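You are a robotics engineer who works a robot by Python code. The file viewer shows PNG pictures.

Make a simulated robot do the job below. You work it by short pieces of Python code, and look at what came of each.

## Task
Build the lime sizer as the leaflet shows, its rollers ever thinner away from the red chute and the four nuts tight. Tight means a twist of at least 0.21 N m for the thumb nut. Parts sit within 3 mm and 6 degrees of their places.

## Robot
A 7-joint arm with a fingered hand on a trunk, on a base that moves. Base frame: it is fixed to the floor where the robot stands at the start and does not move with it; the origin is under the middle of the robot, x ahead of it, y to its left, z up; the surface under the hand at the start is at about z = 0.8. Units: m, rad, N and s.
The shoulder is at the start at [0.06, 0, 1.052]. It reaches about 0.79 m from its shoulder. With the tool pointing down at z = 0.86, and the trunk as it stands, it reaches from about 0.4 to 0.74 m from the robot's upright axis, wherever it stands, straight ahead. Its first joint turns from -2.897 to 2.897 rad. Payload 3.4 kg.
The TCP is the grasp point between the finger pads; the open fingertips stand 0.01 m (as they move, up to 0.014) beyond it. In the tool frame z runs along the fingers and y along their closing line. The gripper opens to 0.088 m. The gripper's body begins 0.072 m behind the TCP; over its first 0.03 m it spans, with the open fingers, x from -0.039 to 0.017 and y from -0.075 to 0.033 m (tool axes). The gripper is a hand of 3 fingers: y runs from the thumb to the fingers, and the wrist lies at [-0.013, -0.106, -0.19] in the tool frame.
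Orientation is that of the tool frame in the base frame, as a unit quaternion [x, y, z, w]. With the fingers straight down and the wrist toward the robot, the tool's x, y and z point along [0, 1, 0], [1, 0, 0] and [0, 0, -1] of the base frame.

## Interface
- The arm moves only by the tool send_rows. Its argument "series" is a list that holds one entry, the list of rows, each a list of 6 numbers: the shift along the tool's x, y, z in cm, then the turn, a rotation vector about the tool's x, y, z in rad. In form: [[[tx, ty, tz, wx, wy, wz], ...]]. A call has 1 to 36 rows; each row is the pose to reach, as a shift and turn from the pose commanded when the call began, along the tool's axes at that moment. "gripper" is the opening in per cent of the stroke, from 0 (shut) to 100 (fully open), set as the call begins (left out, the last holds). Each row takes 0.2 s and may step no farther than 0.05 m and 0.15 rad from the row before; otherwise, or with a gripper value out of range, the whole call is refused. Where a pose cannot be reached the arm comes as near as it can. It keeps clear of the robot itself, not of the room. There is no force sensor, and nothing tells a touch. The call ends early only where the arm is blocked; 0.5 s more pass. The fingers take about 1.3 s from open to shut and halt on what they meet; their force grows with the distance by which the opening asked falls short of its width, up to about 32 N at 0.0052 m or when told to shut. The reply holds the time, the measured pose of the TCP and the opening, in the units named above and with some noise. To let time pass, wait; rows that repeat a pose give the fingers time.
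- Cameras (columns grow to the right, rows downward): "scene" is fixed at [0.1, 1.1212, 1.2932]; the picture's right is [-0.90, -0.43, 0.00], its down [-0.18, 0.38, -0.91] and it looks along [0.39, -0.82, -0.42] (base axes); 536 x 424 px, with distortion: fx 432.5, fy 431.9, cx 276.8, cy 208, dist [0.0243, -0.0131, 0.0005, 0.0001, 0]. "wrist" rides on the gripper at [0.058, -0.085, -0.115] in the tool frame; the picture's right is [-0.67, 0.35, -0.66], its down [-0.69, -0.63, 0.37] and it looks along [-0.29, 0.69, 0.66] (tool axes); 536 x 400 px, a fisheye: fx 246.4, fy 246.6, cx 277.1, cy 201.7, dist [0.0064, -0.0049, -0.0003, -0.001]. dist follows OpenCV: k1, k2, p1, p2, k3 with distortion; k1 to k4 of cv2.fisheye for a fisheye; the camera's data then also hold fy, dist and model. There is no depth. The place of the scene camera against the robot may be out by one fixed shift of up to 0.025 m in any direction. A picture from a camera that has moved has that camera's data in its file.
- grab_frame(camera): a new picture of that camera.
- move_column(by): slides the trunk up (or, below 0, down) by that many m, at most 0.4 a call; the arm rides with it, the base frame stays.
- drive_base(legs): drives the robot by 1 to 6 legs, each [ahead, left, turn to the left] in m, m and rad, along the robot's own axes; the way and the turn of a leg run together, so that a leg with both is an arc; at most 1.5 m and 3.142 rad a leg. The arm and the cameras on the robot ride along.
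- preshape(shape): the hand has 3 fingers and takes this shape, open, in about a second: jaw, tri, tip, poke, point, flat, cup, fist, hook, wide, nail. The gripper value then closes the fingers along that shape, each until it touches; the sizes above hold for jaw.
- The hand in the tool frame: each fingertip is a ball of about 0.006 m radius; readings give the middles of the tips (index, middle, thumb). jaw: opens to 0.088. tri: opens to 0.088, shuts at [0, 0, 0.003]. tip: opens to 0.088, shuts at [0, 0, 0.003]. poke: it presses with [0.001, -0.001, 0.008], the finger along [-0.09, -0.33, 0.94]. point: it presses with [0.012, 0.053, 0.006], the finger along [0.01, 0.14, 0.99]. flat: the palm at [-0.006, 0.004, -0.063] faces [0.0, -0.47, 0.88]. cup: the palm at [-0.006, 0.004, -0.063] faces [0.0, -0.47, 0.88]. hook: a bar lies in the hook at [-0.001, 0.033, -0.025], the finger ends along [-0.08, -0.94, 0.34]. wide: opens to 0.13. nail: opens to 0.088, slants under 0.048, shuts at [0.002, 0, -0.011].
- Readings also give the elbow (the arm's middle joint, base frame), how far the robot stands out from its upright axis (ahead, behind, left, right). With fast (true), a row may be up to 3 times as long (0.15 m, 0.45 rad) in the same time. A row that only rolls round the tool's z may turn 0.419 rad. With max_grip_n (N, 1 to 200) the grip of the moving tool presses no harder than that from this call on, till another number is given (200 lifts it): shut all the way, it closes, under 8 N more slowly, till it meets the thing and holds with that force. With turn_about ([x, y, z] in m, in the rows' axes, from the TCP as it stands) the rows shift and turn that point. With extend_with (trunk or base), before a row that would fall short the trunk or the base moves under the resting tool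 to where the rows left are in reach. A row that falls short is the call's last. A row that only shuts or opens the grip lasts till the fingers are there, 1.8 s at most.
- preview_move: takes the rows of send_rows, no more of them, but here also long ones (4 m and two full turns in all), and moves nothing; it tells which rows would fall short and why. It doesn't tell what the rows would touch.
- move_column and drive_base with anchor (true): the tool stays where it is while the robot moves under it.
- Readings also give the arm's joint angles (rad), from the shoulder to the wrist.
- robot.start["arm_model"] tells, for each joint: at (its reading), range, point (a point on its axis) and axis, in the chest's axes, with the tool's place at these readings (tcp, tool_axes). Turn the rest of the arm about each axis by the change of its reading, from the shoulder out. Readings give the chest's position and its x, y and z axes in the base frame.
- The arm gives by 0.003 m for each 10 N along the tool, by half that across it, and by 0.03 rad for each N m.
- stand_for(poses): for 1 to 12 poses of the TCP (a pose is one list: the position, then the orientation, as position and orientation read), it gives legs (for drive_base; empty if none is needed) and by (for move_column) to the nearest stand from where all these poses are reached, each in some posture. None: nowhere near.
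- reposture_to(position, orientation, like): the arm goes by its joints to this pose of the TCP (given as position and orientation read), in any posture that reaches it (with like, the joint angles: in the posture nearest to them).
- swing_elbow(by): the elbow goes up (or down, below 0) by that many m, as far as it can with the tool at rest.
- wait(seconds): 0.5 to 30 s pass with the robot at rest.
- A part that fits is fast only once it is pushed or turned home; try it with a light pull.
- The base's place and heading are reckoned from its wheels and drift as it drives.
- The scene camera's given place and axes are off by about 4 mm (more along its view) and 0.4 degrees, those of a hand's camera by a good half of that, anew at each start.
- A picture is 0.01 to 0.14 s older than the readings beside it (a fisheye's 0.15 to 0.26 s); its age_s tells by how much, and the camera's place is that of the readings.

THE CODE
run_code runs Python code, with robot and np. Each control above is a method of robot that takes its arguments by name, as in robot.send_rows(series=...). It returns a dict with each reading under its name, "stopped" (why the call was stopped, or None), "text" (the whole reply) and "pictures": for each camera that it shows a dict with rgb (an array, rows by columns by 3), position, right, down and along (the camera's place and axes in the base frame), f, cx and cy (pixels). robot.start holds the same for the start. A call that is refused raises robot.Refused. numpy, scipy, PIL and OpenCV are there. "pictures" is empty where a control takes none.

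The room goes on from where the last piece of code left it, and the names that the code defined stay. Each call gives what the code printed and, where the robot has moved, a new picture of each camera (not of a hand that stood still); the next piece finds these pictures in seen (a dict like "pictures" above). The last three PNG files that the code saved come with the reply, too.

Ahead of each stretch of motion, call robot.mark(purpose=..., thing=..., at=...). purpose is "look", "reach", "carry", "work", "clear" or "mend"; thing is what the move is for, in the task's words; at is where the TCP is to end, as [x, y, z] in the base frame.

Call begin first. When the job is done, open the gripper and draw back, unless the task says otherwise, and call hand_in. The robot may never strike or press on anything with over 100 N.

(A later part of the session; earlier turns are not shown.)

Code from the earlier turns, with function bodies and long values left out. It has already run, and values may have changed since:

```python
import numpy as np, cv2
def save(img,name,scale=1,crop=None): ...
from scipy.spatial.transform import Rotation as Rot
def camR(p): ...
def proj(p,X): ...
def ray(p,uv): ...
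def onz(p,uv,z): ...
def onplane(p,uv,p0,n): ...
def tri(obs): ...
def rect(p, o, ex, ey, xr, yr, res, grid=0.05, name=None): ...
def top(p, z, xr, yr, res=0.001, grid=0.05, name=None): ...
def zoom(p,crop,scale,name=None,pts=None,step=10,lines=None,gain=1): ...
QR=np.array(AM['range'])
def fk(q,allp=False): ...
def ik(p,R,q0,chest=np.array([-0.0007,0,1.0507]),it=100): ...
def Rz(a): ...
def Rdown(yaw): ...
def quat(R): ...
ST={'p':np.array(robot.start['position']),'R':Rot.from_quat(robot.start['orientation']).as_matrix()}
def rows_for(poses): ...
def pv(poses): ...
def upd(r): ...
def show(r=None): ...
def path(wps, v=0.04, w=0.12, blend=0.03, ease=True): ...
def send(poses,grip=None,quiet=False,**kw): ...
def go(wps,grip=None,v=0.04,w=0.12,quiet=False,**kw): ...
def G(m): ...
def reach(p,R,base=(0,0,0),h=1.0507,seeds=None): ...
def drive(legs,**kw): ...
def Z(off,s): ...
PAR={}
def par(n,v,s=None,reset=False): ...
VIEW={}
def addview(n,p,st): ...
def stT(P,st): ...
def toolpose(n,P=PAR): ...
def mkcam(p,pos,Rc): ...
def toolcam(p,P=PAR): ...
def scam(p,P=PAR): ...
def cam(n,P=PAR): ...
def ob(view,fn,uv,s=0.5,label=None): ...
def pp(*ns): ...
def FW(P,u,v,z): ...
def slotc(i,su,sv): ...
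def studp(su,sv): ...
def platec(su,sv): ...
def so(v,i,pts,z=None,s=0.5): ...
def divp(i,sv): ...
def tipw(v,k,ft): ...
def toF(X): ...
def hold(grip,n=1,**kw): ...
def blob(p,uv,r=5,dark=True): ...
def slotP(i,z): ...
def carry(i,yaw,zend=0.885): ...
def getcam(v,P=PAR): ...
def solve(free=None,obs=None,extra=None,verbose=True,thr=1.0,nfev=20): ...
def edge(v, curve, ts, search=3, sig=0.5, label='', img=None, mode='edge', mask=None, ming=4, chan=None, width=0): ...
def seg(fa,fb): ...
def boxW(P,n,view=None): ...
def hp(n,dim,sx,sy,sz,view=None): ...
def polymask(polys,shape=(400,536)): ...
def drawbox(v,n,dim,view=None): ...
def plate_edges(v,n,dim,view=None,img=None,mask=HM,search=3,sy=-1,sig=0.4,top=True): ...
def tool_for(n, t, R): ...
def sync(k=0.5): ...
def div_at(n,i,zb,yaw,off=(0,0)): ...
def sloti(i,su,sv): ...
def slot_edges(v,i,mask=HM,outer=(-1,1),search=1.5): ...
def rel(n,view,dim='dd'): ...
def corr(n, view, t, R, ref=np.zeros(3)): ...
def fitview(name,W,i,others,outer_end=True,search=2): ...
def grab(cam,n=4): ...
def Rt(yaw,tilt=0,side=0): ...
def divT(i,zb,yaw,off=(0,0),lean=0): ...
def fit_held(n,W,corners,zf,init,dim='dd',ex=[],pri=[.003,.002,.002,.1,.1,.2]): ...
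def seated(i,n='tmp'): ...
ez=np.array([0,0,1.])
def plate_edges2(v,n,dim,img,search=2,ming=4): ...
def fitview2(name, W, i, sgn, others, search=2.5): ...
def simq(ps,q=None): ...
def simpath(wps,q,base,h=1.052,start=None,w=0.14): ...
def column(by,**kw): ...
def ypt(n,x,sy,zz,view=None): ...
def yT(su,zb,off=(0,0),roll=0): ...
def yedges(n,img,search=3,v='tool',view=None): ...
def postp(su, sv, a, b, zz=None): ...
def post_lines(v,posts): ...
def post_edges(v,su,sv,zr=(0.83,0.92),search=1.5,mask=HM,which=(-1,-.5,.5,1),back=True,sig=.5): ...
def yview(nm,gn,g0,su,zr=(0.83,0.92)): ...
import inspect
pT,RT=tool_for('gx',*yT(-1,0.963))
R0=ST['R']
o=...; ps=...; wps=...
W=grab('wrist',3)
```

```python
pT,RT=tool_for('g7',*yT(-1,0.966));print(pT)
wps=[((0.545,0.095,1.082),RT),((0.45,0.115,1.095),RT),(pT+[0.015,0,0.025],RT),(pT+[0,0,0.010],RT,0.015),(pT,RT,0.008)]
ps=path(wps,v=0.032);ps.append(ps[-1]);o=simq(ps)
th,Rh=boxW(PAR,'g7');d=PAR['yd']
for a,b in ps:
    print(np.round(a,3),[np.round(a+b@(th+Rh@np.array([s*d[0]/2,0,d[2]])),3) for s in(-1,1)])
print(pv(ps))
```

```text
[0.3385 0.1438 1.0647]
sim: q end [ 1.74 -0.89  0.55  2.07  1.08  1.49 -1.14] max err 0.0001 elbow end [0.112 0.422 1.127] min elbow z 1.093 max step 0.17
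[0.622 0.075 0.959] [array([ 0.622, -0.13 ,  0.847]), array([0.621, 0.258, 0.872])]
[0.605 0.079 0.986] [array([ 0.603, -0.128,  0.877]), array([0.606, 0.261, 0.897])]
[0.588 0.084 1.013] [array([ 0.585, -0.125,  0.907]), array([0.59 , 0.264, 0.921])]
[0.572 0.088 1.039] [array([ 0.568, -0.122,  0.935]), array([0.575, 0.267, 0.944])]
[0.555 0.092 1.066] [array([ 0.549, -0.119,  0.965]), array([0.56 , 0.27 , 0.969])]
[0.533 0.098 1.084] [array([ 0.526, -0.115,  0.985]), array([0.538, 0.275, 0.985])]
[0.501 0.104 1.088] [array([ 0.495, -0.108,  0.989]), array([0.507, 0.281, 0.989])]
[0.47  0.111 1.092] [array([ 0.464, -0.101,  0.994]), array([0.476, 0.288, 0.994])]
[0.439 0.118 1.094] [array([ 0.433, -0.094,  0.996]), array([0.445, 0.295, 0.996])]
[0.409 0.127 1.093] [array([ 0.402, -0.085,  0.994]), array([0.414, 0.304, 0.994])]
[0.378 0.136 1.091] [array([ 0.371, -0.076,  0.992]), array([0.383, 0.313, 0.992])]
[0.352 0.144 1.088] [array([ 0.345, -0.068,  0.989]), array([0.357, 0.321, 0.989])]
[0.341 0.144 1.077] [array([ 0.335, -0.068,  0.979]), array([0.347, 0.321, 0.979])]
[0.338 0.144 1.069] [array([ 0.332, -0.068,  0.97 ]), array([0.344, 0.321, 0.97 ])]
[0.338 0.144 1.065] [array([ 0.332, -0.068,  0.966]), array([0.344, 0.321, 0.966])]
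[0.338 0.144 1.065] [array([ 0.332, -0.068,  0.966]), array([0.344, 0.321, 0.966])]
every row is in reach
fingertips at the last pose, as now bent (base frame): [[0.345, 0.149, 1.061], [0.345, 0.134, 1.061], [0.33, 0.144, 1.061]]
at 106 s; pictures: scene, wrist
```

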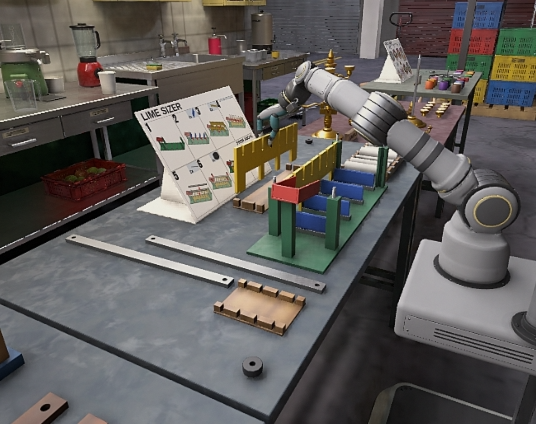

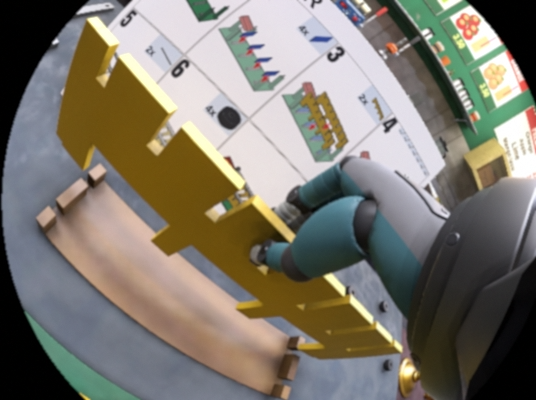

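```python
send(ps)
W,S=yview('W41','g8','g7',-1)
zoom(W,(0,0,536,400),2,'a.png',step=0,lines=post_lines('W41',[(-1,1),(-1,-1)])+drawbox('W41','g8','yd','W41'))
```

```text
t 109.9 stopped None pos [0.3385, 0.1431, 1.0638] cmd [0.3385 0.1438 1.0647] dp mm [ 0.  -0.7 -0.9] drot deg [ 0.07  0.14 -0.09] gap 0.0003 
 q [1.791, -0.902, 0.567, 2.066, 1.108, 1.513, -1.157] base [0.0005, 0.2429, -0.007] chest [0.0009, 0.245, 0.9403]
rms 0.232
rms 0.587
   edge tool top 1 -3.23 0.0
g8 [-18.7101   1.9457 -17.7917] [ 4.8452  5.8202 -0.9555] [-0.0012  0.0009 -0.0002  0.0001  0.0005  0.0018]
[[-0.0739 -0.1912  0.9598]
 [-0.069   0.1979  0.9713]
 [-0.0738 -0.1947  1.0781]
 [-0.0689  0.1944  1.0897]]
at 110 s; pictures: scene, wrist, a.png
```

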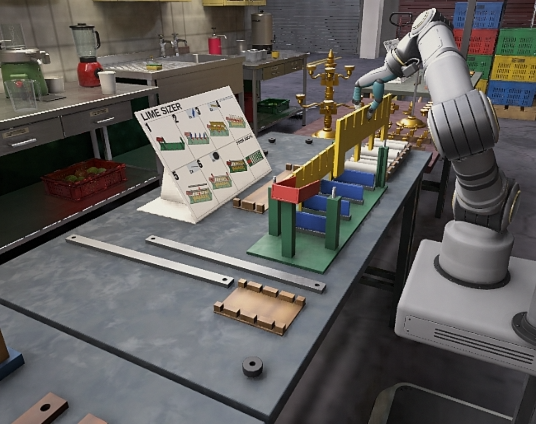

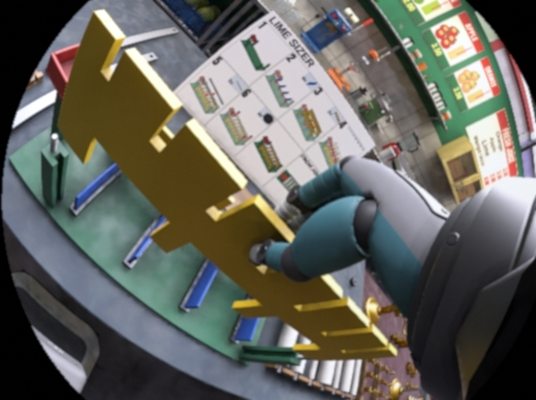

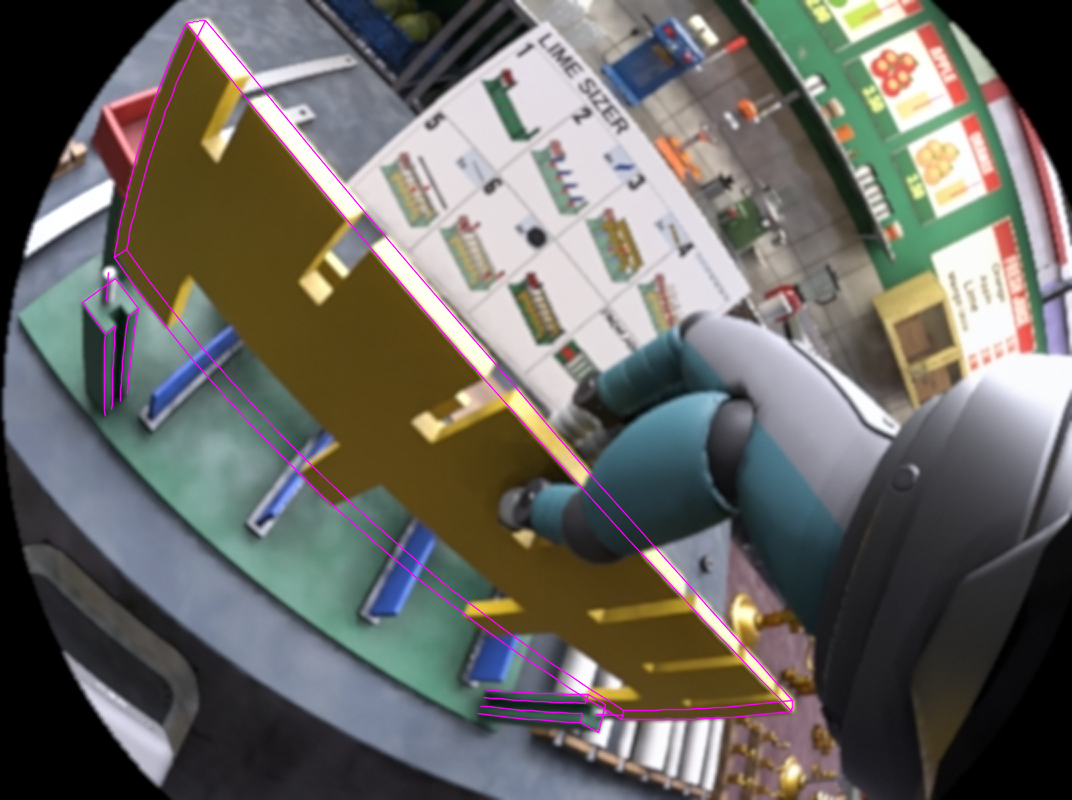

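```python
p1,R1=corr('g8','W41',*yT(-1,0.957));p2,R2=corr('g8','W41',*yT(-1,0.931))
print(p1,p2)
ps=path([(p1,R1,0.006),(p2,R2,0.008)],w=0.03);ps.append(ps[-1]);print(len(ps))
send(ps)
W,S=yview('W42','g9','g8',-1)
zoom(W,(0,0,536,400),2,'a.png',step=0,lines=post_lines('W42',[(-1,1),(-1,-1)])+drawbox('W42','g9','yd','W42'))
zoom(W,(20,80,120,220),6,'b.png',step=0,gain=1.5)
zoom(W,(230,320,370,400),7,'c.png',step=0,gain=1.5)
```

```text
[0.3394 0.1433 1.0557] [0.3394 0.1433 1.0297]
7
t 111.4 stopped None pos [0.339, 0.1426, 1.0298] cmd [0.3394 0.1433 1.0297] dp mm [-0.4 -0.7  0.1] drot deg [-0.06 -0.13 -0.06] gap 0.0003 
 q [1.759, -0.963, 0.595, 2.203, 1.15, 1.436, -1.239] base [0.0005, 0.2429, -0.007] chest [0.0004, 0.2457, 0.9435]
rms 0.277
rms 0.422
   edge tool foot 3 0.7 0.73
g9 [-18.3068   1.9721 -17.3187] [ 4.884   6.1879 -0.7452] [-0.0008  0.001   0.0011 -0.0001  0.0006  0.0008]
[[-0.0699 -0.1928  0.9301]
 [-0.0683  0.1965  0.9319]
 [-0.0704 -0.1933  1.0485]
 [-0.0688  0.196   1.0503]]
at 111 s; pictures: scene, wrist, a.png, b.png, c.png
```

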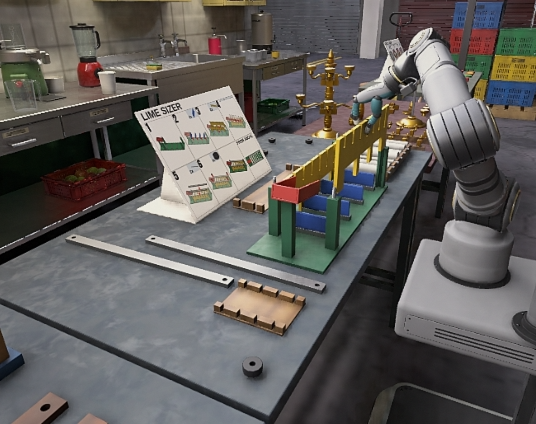

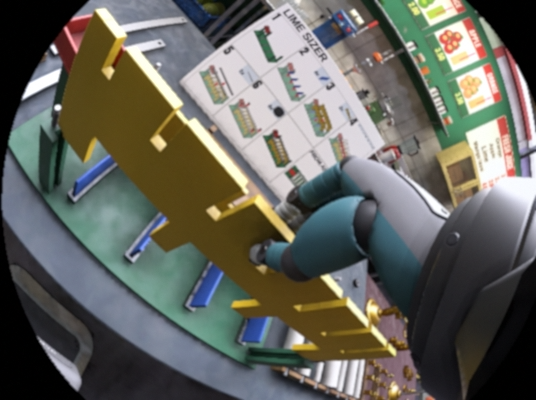

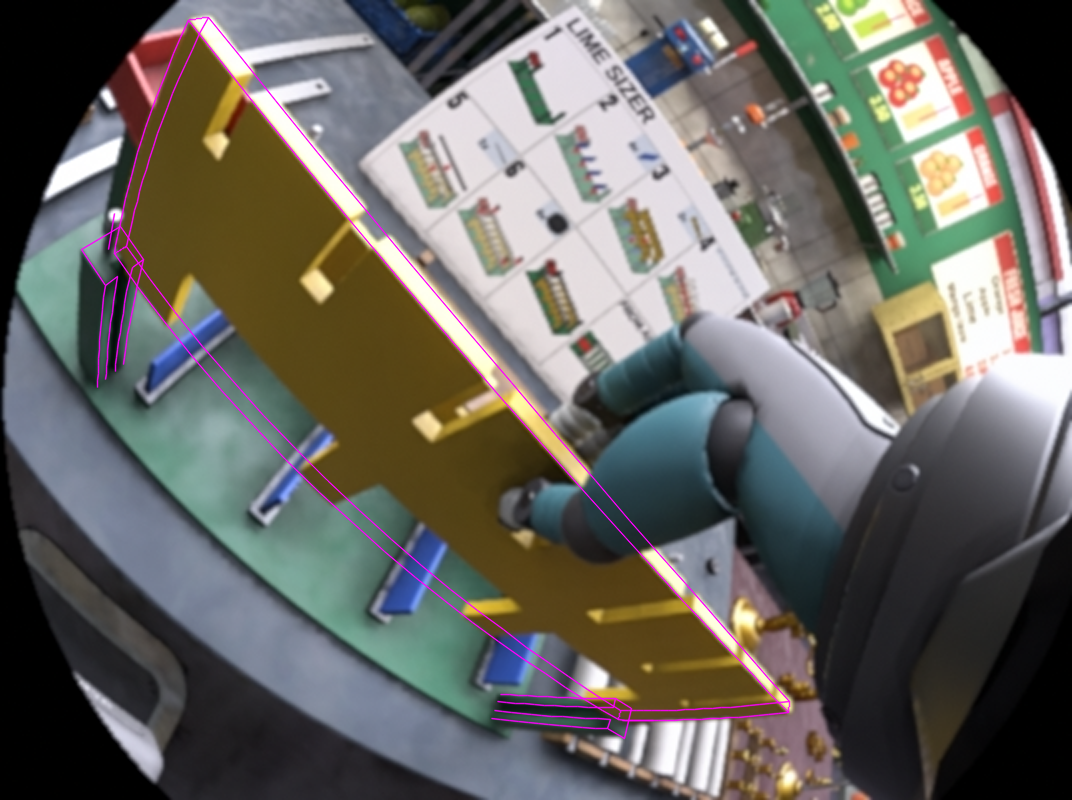

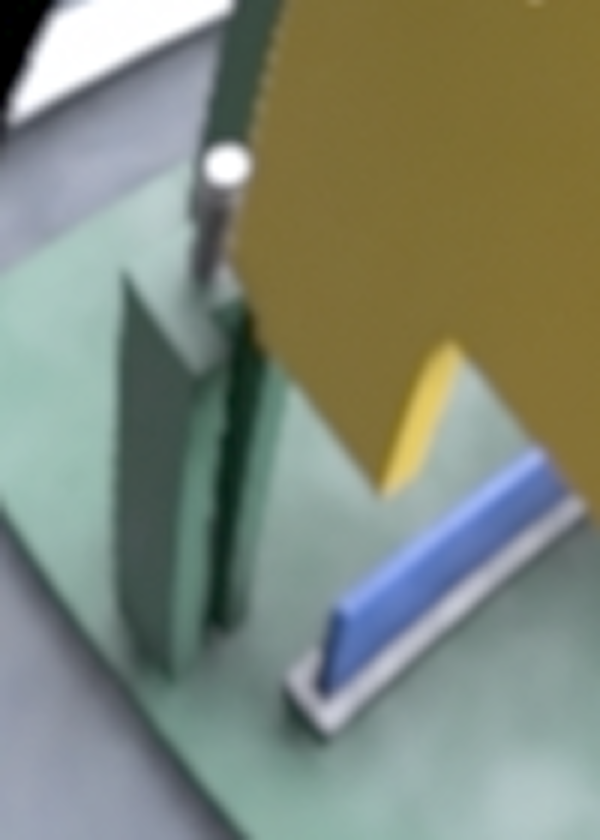

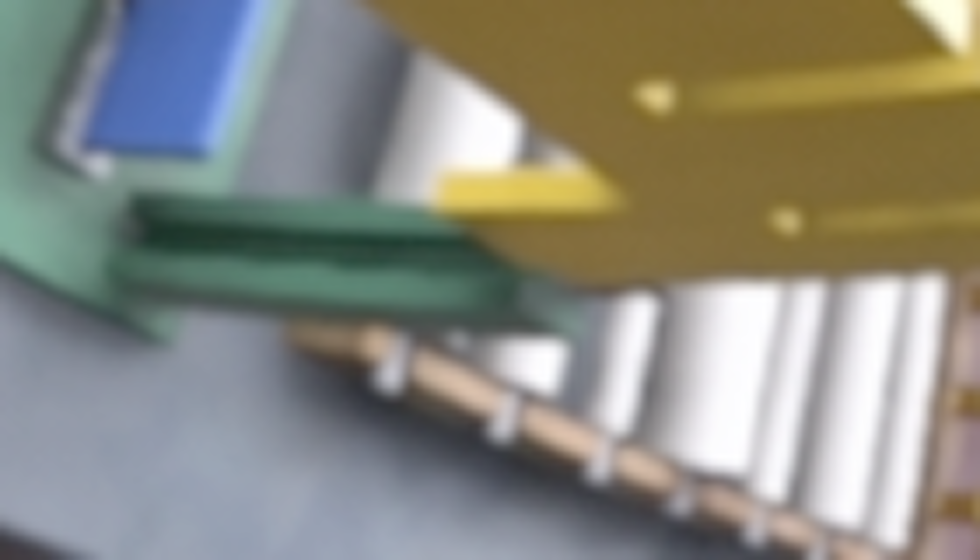

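```python
p1,R1=corr('g9','W42',*yT(-1,0.9285,(-0.0003,0.0003)));p2,R2=corr('g9','W42',*yT(-1,0.9185,(-0.0003,0.0003)))
print(p1,p2)
ps=[(p1,R1),(p1-0.001*ez,R1),((p1+p2)/2,R1),(p2+0.002*ez,R2),(p2,R2)]
send(ps)
W,S=yview('W43','g10','g9',-1,zr=(0.83,0.905))
zoom(W,(20,80,120,220),6,'b.png',step=0,gain=1.5)
zoom(W,(230,320,370,400),7,'c.png',step=0,gain=1.5)
```

```text
[0.3383 0.1422 1.0271] [0.3383 0.1422 1.0171]
t 112.7 stopped None pos [0.3378, 0.1423, 1.0173] cmd [0.3383 0.1422 1.0171] dp mm [-0.5  0.1  0.2] drot deg [ 0.05  0.12 -0.25] gap 0.0003 
 q [1.761, -0.979, 0.611, 2.241, 1.161, 1.421, -1.262] base [0.0005, 0.2429, -0.007] chest [-0.0009, 0.2455, 0.9409]
rms 0.244
rms 0.397
   edge tool foot 2 -0.64 0.72
g10 [-18.216    2.195  -17.0288] [ 4.7028  6.2724 -0.9801] [-0.0007 -0.0004 -0.0033  0.0011 -0.     -0.0011]
[[-0.0709 -0.1935  0.9141]
 [-0.0702  0.1958  0.916 ]
 [-0.0711 -0.1941  1.0324]
 [-0.0704  0.1952  1.0344]]
at 113 s; pictures: scene, wrist, b.png, c.png
```

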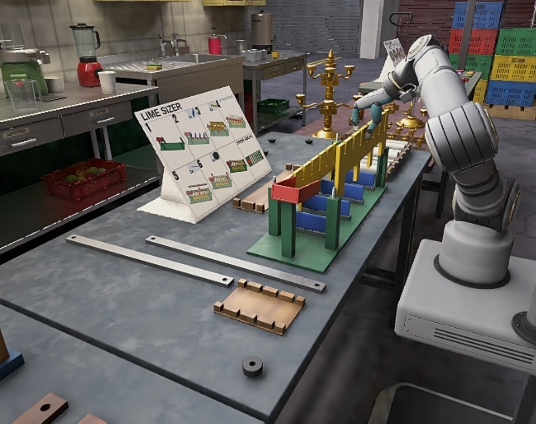

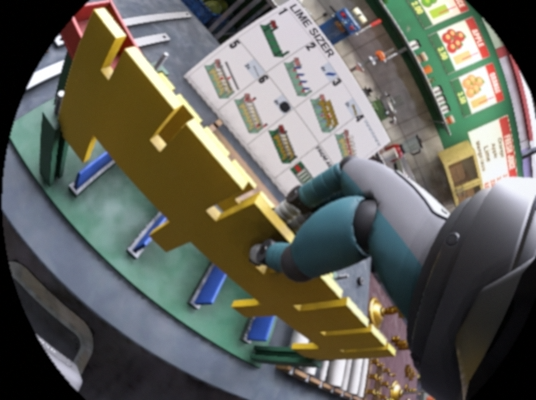

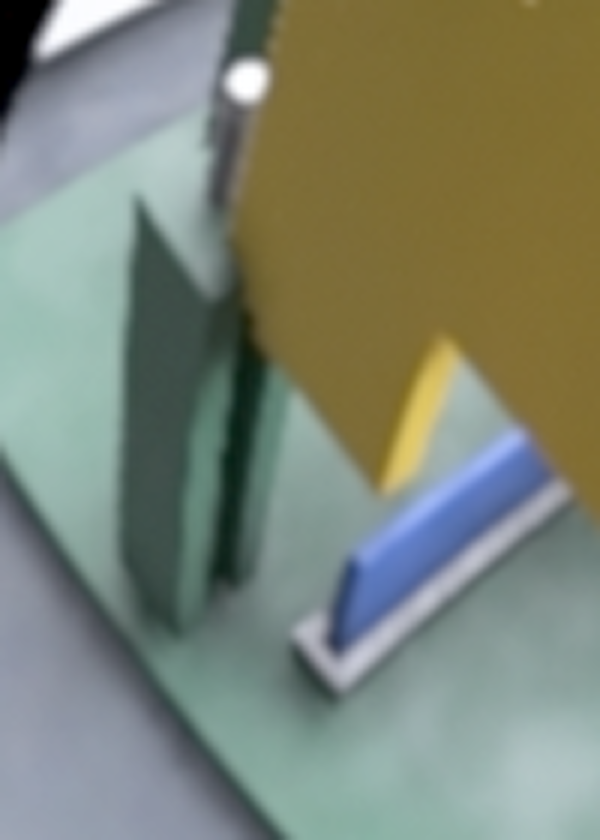

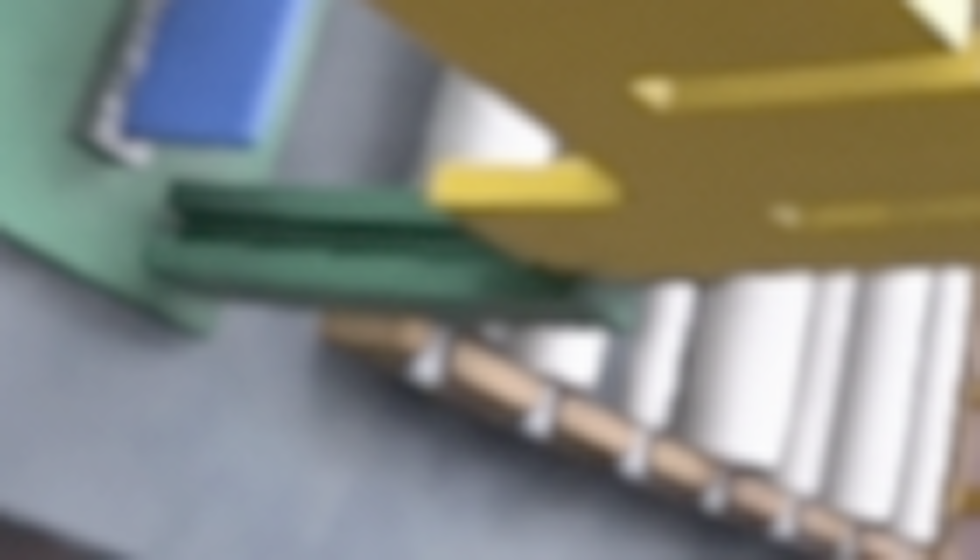

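```python
p1,R1=corr('g10','W43',*yT(-1,0.90,(-0.0003,0.0003)))
print(p1,ST['p'])
R1=Rot.from_rotvec(0.5*Rot.from_matrix(R1@ST['R'].T).as_rotvec()).as_matrix()@ST['R']
pa=np.r_[ST['p'][:2]+[0.0003,-0.0003],0.96];pb=np.r_[pa[:2],0.918];pc=np.r_[pa[:2],0.9065]
ps=path([(pa,R1,0.012),(pb,R1,0.012),(pc,R1,0.004)]);o=simq(ps);print(len(ps))
for a in o[::2]:print(np.round(a[0],2),np.round(a[2],3),np.round(a[3],3))
print(pv(ps))
```

```text
[0.3384 0.1419 1.002 ] [0.3383 0.1422 1.0171]
sim: q end [ 1.7  -1.01  0.81  2.56  1.38  1.18 -1.47] max err 0.0001 elbow end [0.111 0.448 1.1  ] min elbow z 1.099 max step 0.04
13
[ 1.76 -0.98  0.62  2.26  1.17  1.41 -1.27] [0.117 0.439 1.109] [0.217 0.155 1.192]
[ 1.74 -1.    0.65  2.33  1.2   1.36 -1.31] [0.115 0.443 1.105] [0.217 0.155 1.17 ]
[ 1.73 -1.01  0.68  2.4   1.24  1.32 -1.35] [0.114 0.446 1.102] [0.218 0.155 1.148]
[ 1.71 -1.02  0.72  2.46  1.28  1.27 -1.39] [0.112 0.448 1.1  ] [0.218 0.155 1.125]
[ 1.7  -1.02  0.77  2.52  1.34  1.21 -1.44] [0.111 0.449 1.099] [0.218 0.155 1.103]
[ 1.7  -1.01  0.79  2.55  1.36  1.19 -1.46] [0.111 0.448 1.099] [0.218 0.155 1.093]
[ 1.7  -1.01  0.81  2.56  1.38  1.18 -1.47] [0.111 0.448 1.1  ] [0.218 0.155 1.087]
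every row is in reach
fingertips at the last pose, as now bent (base frame): [[0.344, 0.147, 0.903], [0.344, 0.133, 0.903], [0.33, 0.141, 0.903]]
at 113 s; pictures: scene, wrist
```

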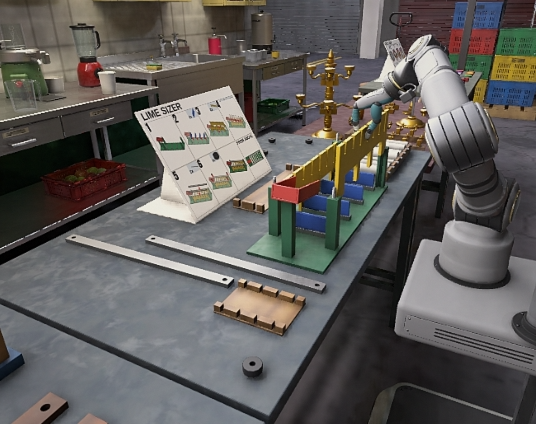

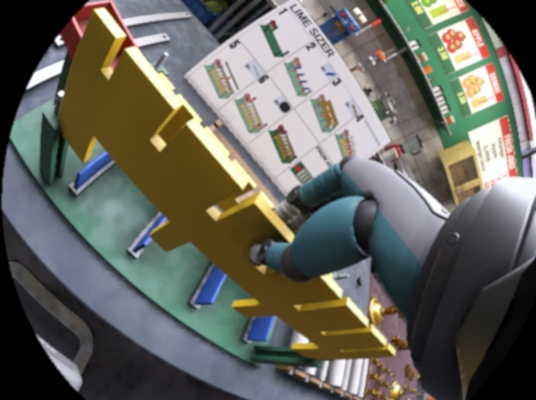

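```python
ps.append(ps[-1])
send(ps)
W,S=yview('W44','g11','g10',-1,zr=(0.83,0.905))
zoom(W,(0,0,536,400),2,'a.png',step=0,lines=post_lines('W44',[(-1,1),(-1,-1)])+drawbox('W44','g11','yd','W44'))
zoom(S,(240,120,400,280),6,'b.png',step=0)
```

```text
t 115.6 stopped None pos [0.3393, 0.1415, 0.9074] cmd [0.3386 0.1419 0.9065] dp mm [ 0.7 -0.4  0.9] drot deg [ 0.26 -0.17 -0.21] gap 0.0001 
 q [1.696, -1.004, 0.81, 2.562, 1.375, 1.173, -1.471] base [0.0005, 0.2429, -0.007] chest [-0.001, 0.2456, 0.9412]
rms 0.609
   edge W44 post-1-1 1 8 -1.06 0.2
   edge W44 post-1-1 0.5 4 0.95 0.06
rms 0.243
g11 [-17.9834   2.4439 -16.5766] [ 4.8798  6.2916 -0.9492] [ 0.0004  0.002  -0.001   0.0012  0.0001  0.0022]
[[-0.0669 -0.1927  0.8073]
 [-0.0683  0.1966  0.8088]
 [-0.0668 -0.1932  0.9257]
 [-0.0682  0.1961  0.9272]]
at 116 s; pictures: scene, wrist, a.png, b.png
```

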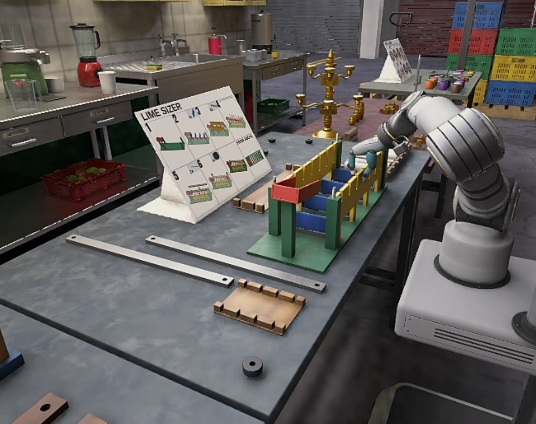

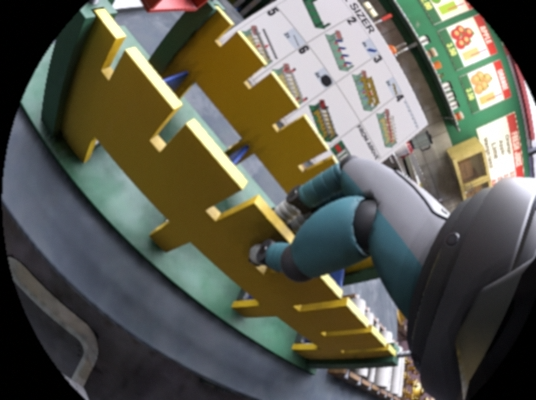

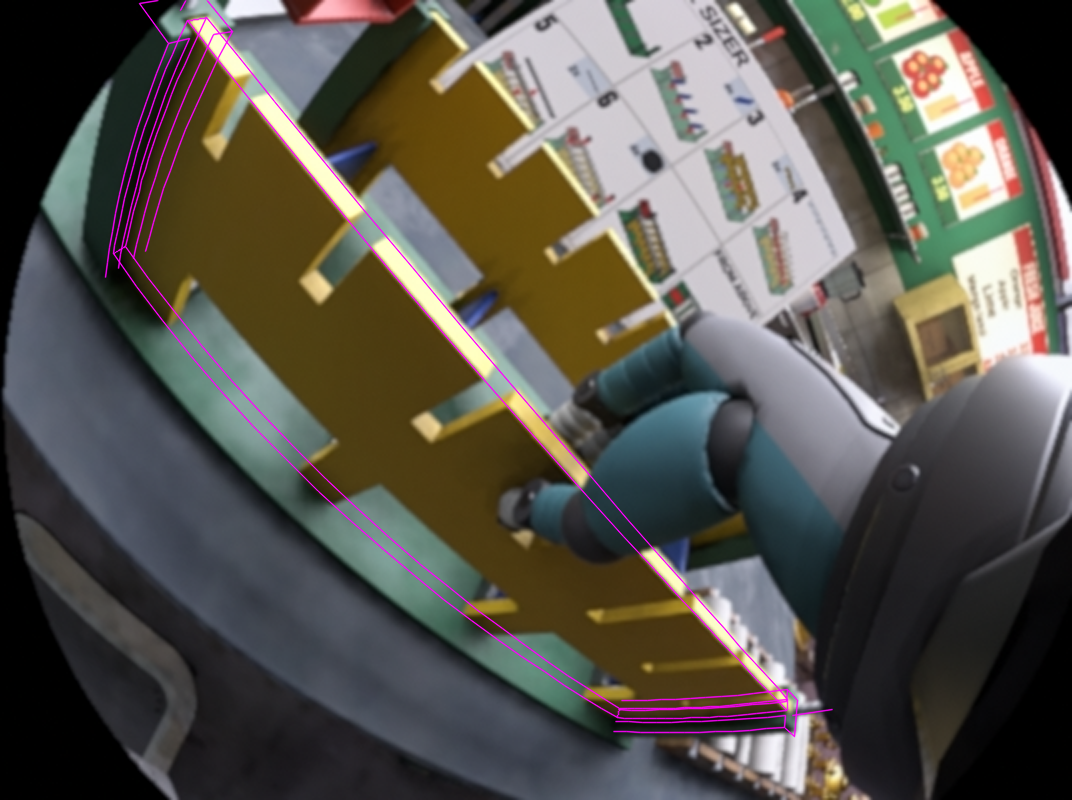

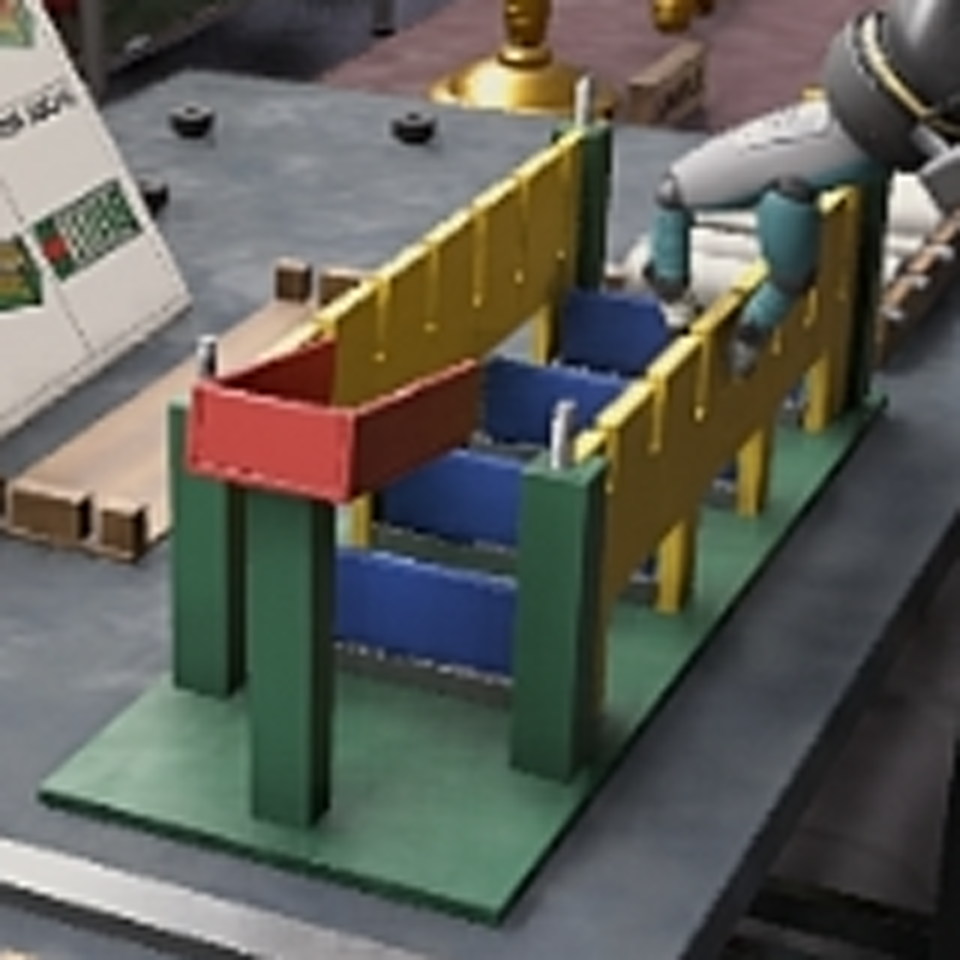

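```python
for v in ['W0','W1']:
    c=cam(v);print(v,c['position'])
    top(c,0.83,(0.28,0.54),(-0.56,-0.08),res=0.0005,grid=0.05,name=v+'_top.png')
zoom(VIEW['W0']['p'],(0,0,536,400),2,'c.png',step=50)
```

```text
W0 [ 0.3207 -0.1413  1.2552]
W1 [0.3242 0.1071 1.2373]
at 116 s; pictures: W0_top.png, W1_top.png, c.png
```

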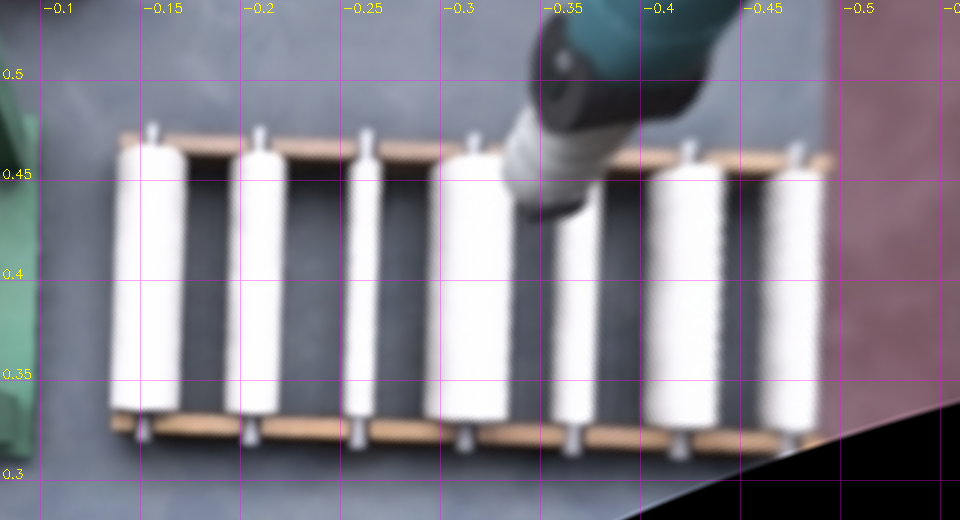

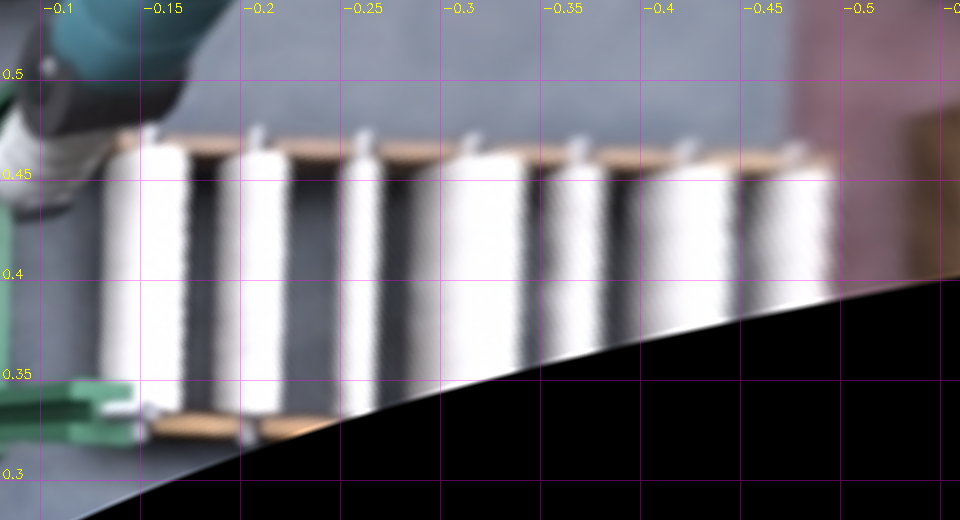

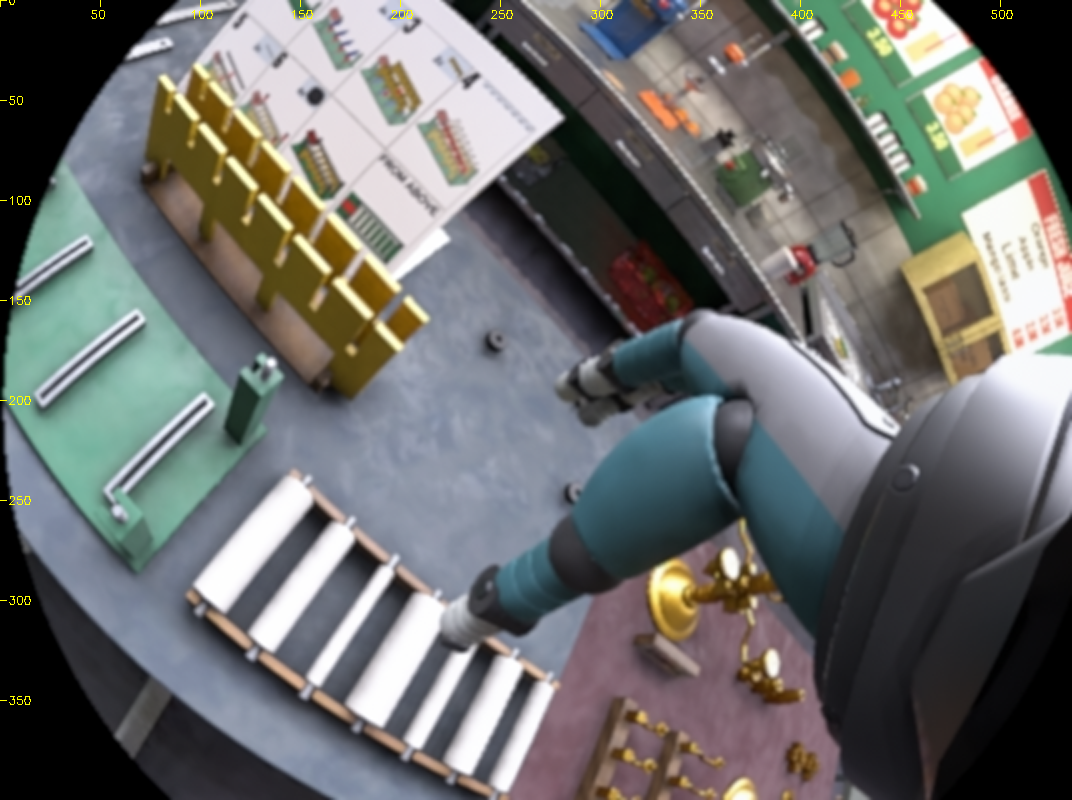

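```python
RY=[-0.154,-0.208,-0.261,-0.315,-0.368,-0.422,-0.476];RX=[0.401,0.399,0.397,0.395,0.394,0.392,0.390]
order=[3,0,5,1,6,4,2];NV=[0.162-0.054*i for i in range(7)];NZ=[0.905-0.005*i for i in range(7)]
def simroll(base,h,yaw=-90,tl=(-45,-30,-30,-25,-20,-15,-15),pt=0):
    print('base',base,'h',h)
    q=ST['q'].copy()
    q=simpath([(ST['p']+[0,0,0.07],ST['R'])],q,(0.0005,0.2429,-0.007),0.9412)
    p=ST['p']+[base[0],base[1]-0.243,0.07+h-0.9412];R=ST['R']
    for k,i in enumerate(order):
        Rp=Rt(yaw,pt);a=np.array([RX[i],RY[i],0.83]);b=FW(PAR,0,NV[k],NZ[k]);Rb=Rt(yaw,tl[k])
        q=simpath([(np.r_[0.40,-0.10,1.0],Rp),(a+[0,0,0.08],Rp),(a,Rp)],q,base,h,start=(p,R))
        q=simpath([(a+[0,0,0.06],Rp),(np.r_[0.40,-0.12,0.98],Rp),(np.r_[b[:2],0.97],Rb),(b,Rb)],q,base,h,start=(a,Rp))
        p,R=b,Rb
    return q
simroll((0,0.0,0),1.05);simroll((0,0.0,0),0.9412)
```

```text
base (0, 0.0, 0) h 1.05
  q [ 1.72 -1.01  0.66  2.37  1.22  1.33 -1.34] err 0.0 elb [0.11 0.44 1.1 ] minz 1.1 margin [1.14 0.45 1.84 0.09 1.57 0.67 1.6 ] step 0.1
  q [ 2.68 -1.45  1.73  1.9   1.35  0.75  0.26] err 0.0 elb [0.31 0.09 1.08] minz 1.08 margin [0.18 0.   0.83 0.16 1.51 0.69 1.74] step 0.2
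  q [ 1.54 -1.38  1.5   1.8   1.51  1.62  1.4 ] err 0.0 elb [0.09 0.26 1.1 ] minz 1.08 margin [0.19 0.03 0.88 0.48 1.35 0.26 1.57] step 0.13
  q [ 2.1  -1.47  1.71  2.14  1.16  0.85  0.68] err 0.0001 elb [0.22 0.21 1.07] minz 1.07 margin [0.76 0.   0.86 0.42 1.39 0.33 1.64] step 0.12
  q [ 1.55 -1.4   1.49  1.79  1.26  1.59  1.39] err 0.0 elb [0.09 0.26 1.1 ] minz 1.08 margin [0.77 0.02 0.91 0.42 1.6  0.3  1.6 ] step 0.11
  q [ 2.86 -1.47  1.73  1.8   1.43  0.68  0.14] err 0.0673 elb [0.32 0.04 1.07] minz 1.07 margin [0.   0.   0.83 0.5  1.43 0.41 1.65] step 0.33
  q [ 1.58 -1.47  1.44  1.93  1.31  1.61  1.21] err 0.0449 elb [0.1  0.26 1.08] minz 1.07 margin [0.   0.   0.89 0.48 1.44 0.27 1.8 ] step 0.14
  q [ 2.29 -1.47  1.71  2.1   1.25  0.81  0.51] err 0.0 elb [0.26 0.18 1.07] minz 1.07 margin [0.57 0.   0.86 0.46 1.59 0.4  1.83] step 0.12
  q [ 1.62 -1.43  1.47  2.01  1.21  1.51  1.11] err 0.0 elb [0.11 0.26 1.09] minz 1.08 margin [0.58 0.02 0.91 0.45 1.65 0.37 1.89] step 0.11
  q [ 2.86 -1.47  1.73  1.83  1.47  0.61  0.09] err 0.1652 elb [0.32 0.04 1.07] minz 1.07 margin [0.   0.   0.83 0.51 1.32 0.5  1.93] step 0.24
  q [ 1.67 -1.36  1.51  2.07  1.1   1.36  1.04] err 0.0915 elb [0.12 0.25 1.11] minz 1.07 margin [0.   0.   0.84 0.49 1.18 0.49 1.96] step 0.59
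  q [ 2.86 -1.47  1.73  1.76  1.38  0.75  0.19] err 0.002 elb [0.32 0.04 1.07] minz 1.07 margin [0.   0.   0.83 0.48 1.48 0.64 1.99] step 0.19
  q [ 1.75 -1.47  1.48  2.12  1.14  1.34  0.9 ] err 0.0001 elb [0.14 0.25 1.08] minz 1.08 margin [0.   0.   0.88 0.45 1.5  0.47 2.1 ] step 0.14
  q [ 2.48 -1.42  1.74  2.02  1.28  0.74  0.38] err 0.0 elb [0.29 0.13 1.08] minz 1.08 margin [0.38 0.   0.83 0.45 1.59 0.66 2.13] step 0.12
  q [ 1.88 -1.4   1.52  2.16  1.14  1.23  0.76] err 0.0 elb [0.17 0.24 1.1 ] minz 1.09 margin [0.39 0.07 0.88 0.41 1.62 0.6  2.24] step 0.11
base (0, 0.0, 0) h 0.9412
  q [ 1.72 -1.01  0.66  2.37  1.22  1.33 -1.34] err 0.0 elb [0.11 0.44 1.1 ] minz 1.1 margin [1.14 0.45 1.84 0.09 1.57 0.67 1.6 ] step 0.1
  q [ 2.67 -1.47  1.4   1.87  1.3   1.07  0.21] err 0.0001 elb [0.31 0.09 0.97] minz 0.97 margin [0.16 0.   1.17 0.2  1.57 0.37 1.75] step 0.17
  q [ 1.61 -1.31  1.26  1.64  1.42  1.87  1.45] err 0.0 elb [0.1  0.25 1.02] minz 0.98 margin [0.16 0.01 1.21 0.67 1.44 0.   1.49] step 0.14
  q [ 2.09 -1.45  1.37  2.11  1.03  1.12  0.58] err 0.0 elb [0.22 0.21 0.98] minz 0.98 margin [0.74 0.02 1.19 0.46 1.49 0.08 1.59] step 0.1
  q [ 1.63 -1.37  1.21  1.63  1.21  1.89  1.36] err 0.0 elb [0.11 0.25 1.01] minz 0.99 margin [0.74 0.04 1.24 0.48 1.65 0.   1.62] step 0.14
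  q [ 2.86 -1.06  1.71  1.7   1.04  0.64  0.12] err 0.1032 elb [0.29 0.03 1.06] minz 1.01 margin [0.   0.1  0.85 0.74 1.69 0.11 1.69] step 0.32
  q [ 1.58 -1.16  1.32  1.78  0.99  1.68  1.28] err 0.1029 elb [0.1  0.24 1.05] minz 1.05 margin [0.   0.31 0.86 0.7  1.82 0.19 1.7 ] step 0.37
  q [ 2.23 -1.08  1.53  2.07  0.73  0.83  0.66] err 0.0 elb [0.23 0.16 1.06] minz 1.06 margin [0.63 0.31 1.03 0.5  1.92 0.33 1.76] step 0.11
  q [ 1.62 -1.17  1.29  1.86  0.91  1.62  1.16] err 0.0 elb [0.1  0.24 1.05] minz 1.05 margin [0.64 0.29 1.08 0.52 1.95 0.24 1.83] step 0.11
  q [ 2.86 -1.04  1.73  1.7   1.15  0.54 -0.05] err 0.1985 elb [0.29 0.03 1.07] minz 1.05 margin [0.   0.3  0.83 0.7  1.71 0.39 1.88] step 0.26
  q [ 1.72 -1.33  1.21  1.93  0.96  1.64  0.97] err 0.1979 elb [0.13 0.25 1.01] minz 1.01 margin [0.   0.13 0.87 0.64 1.71 0.22 2.03] step 0.25
  q [ 2.86 -1.12  1.67  1.72  0.95  0.79  0.31] err 0.0 elb [0.3  0.04 1.05] minz 1.02 margin [0.01 0.14 0.9  0.64 1.91 0.37 2.06] step 0.14
  q [ 1.77 -1.32  1.23  1.99  0.9   1.52  0.88] err 0.0 elb [0.14 0.24 1.02] minz 1.02 margin [0.01 0.15 0.94 0.58 1.94 0.33 2.12] step 0.15
  q [ 2.44 -1.17  1.53  1.99  0.92  0.85  0.45] err 0.0 elb [0.26 0.13 1.04] minz 1.02 margin [0.43 0.16 1.04 0.58 1.94 0.48 2.15] step 0.11
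  q [ 1.88 -1.25  1.26  2.03  0.88  1.41  0.76] err 0.0 elb [0.17 0.22 1.03] minz 1.03 margin [0.43 0.22 1.08 0.53 1.98 0.4  2.24] step 0.1
at 116 s; pictures: none, as the robot has not moved
```

```python
print(QR.T);print({k:v for k,v in ST['r'].items() if k not in('text',)})
simroll((0,-0.13,0),1.02,pt=4)
```

```text
[[-2.8623 -1.4661 -2.5656  0.0349 -2.8623 -2.0071 -3.002 ]
 [ 2.8623  2.0595  2.5656  2.5656  2.8623  2.0071  3.002 ]]
{'stopped': None, 'time_s': 115.6, 'position': [0.3393, 0.1415, 0.9074], 'orientation': [0.722, 0.688, -0.008, 0.067], 'finger_gap': 0.0001, 'shape': 'jaw', 'fingertips': [[0.006, 0.0055, 0.0023], [-0.009, 0.0061, 0.0043], [-0.0004, -0.0077, 0.0025]], 'joint angles': [1.696, -1.004, 0.81, 2.562, 1.375, 1.173, -1.471], 'elbow': [0.1119, 0.4454, 1.1015], "joints allow a turn about the tool's z of": [0.0, -3.491], 'trunk travel left (down, up)': [-0.415, 0.175], 'robot x, y, heading': [0.0005, 0.2429, -0.007], 'stands out': [0.377, 0.245, 0.273, 0.262], 'chest position': [-0.001, 0.2456, 0.9412], 'chest axes': [[1.0, -0.0027, 0.0006], [0.0027, 1.0, -0.0008], [-0.0006, 0.0008, 1.0]]}
base (0, -0.13, 0) h 1.02
  q [ 1.72 -1.01  0.66  2.37  1.22  1.33 -1.34] err 0.0 elb [0.11 0.44 1.1 ] minz 1.1 margin [1.14 0.45 1.84 0.09 1.57 0.67 1.6 ] step 0.1
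  q [ 2.14 -1.43  1.65  2.16  1.09  0.81  0.64] err 0.0001 elb [0.23 0.07 1.05] minz 1.05 margin [0.72 0.   0.92 0.15 1.62 0.47 1.76] step 0.26
  q [ 1.61 -1.36  1.52  1.29  1.52  1.64  1.84] err 0.0 elb [0.11 0.13 1.08] minz 1.06 margin [0.73 0.01 0.97 0.41 1.35 0.16 1.11] step 0.11
  q [ 1.69 -1.47  1.64  2.11  0.87  1.09  1.15] err 0.0 elb [0.13 0.13 1.05] minz 1.05 margin [1.17 0.   0.93 0.46 1.39 0.2  1.2 ] step 0.12
  q [ 1.62 -1.32  1.56  1.27  1.22  1.68  1.83] err 0.0 elb [0.11 0.12 1.08] minz 1.05 margin [1.18 0.02 0.98 0.46 1.65 0.19 1.15] step 0.11
  q [ 2.58 -1.14  1.82  2.01  0.9   0.51  0.53] err 0.0 elb [ 0.28 -0.03  1.12] minz 1.09 margin [0.28 0.13 0.74 0.47 1.68 0.28 1.21] step 0.15
  q [ 1.55 -1.3   1.54  1.52  1.18  1.62  1.66] err 0.0 elb [0.09 0.12 1.09] minz 1.09 margin [0.3  0.15 0.8  0.44 1.69 0.24 1.33] step 0.15
  q [ 1.82 -1.41  1.66  2.16  0.89  0.95  1.02] err 0.0 elb [0.16 0.11 1.06] minz 1.06 margin [1.04 0.05 0.91 0.4  1.73 0.34 1.38] step 0.12
  q [ 1.53 -1.32  1.51  1.66  1.1   1.6   1.54] err 0.0 elb [0.08 0.13 1.09] minz 1.06 margin [1.05 0.07 0.96 0.4  1.76 0.26 1.46] step 0.11
  q [ 2.8  -1.12  1.88  1.88  0.9   0.48  0.44] err 0.0 elb [ 0.3  -0.08  1.12] minz 1.09 margin [0.06 0.13 0.68 0.48 1.8  0.38 1.5 ] step 0.16
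  q [ 1.52 -1.32  1.5   1.78  1.02  1.54  1.43] err 0.0 elb [0.08 0.13 1.09] minz 1.09 margin [0.08 0.15 0.73 0.45 1.85 0.31 1.57] step 0.16
  q [ 2.37 -1.18  1.77  2.1   0.88  0.57  0.65] err 0.0 elb [0.26 0.02 1.11] minz 1.09 margin [0.49 0.15 0.79 0.45 1.89 0.44 1.6 ] step 0.13
  q [ 1.54 -1.32  1.5   1.88  0.94  1.46  1.34] err 0.0 elb [0.09 0.13 1.09] minz 1.09 margin [0.51 0.14 0.85 0.43 1.92 0.38 1.66] step 0.14
  q [ 1.98 -1.32  1.69  2.18  0.86  0.79  0.91] err 0.0 elb [0.19 0.09 1.08] minz 1.08 margin [0.88 0.15 0.87 0.39 1.97 0.5  1.69] step 0.12
  q [ 1.58 -1.27  1.51  2.01  0.92  1.35  1.21] err 0.0 elb [0.1  0.12 1.1 ] minz 1.09 margin [0.9  0.16 0.93 0.39 1.94 0.47 1.8 ] step 0.11
at 116 s; pictures: none, as the robot has not moved
```

```python
robot.mark(purpose='clear',thing='second yellow side plate',at=[0.345,0.142,0.985])
p0=ST['p'].copy();R0=ST['R']
send([(p0+[0,0,0.0008],R0)],G(0.022))
go([(p0+[0.0005,0,0.025],R0,0.012),(p0+[0.008,0,0.078],R0,0.03)])
S=grab('scene',3);zoom(S,(240,120,400,280),6,'b.png',step=0)
```

```text
t 117.2 stopped None pos [0.3395, 0.141, 0.9071] cmd [0.3386 0.1419 0.9073] dp mm [ 0.9 -0.9 -0.2] drot deg [0.09 0.02 0.18] gap 0.0217 
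 q [1.696, -0.997, 0.81, 2.562, 1.377, 1.171, -1.484] base [0.0005, 0.2428, -0.007] chest [-0.001, 0.2456, 0.9411]
t 118.6 stopped None pos [0.3447, 0.1392, 0.9854] cmd [0.3466 0.1419 0.9845] dp mm [-1.9 -2.7  0.9] drot deg [0.09 0.02 0.18] gap 0.0217 
 q [1.749, -0.976, 0.681, 2.321, 1.215, 1.335, -1.316] base [0.0005, 0.2429, -0.007] chest [-0.001, 0.2456, 0.9404]
at 119 s; pictures: scene, wrist, b.png
```

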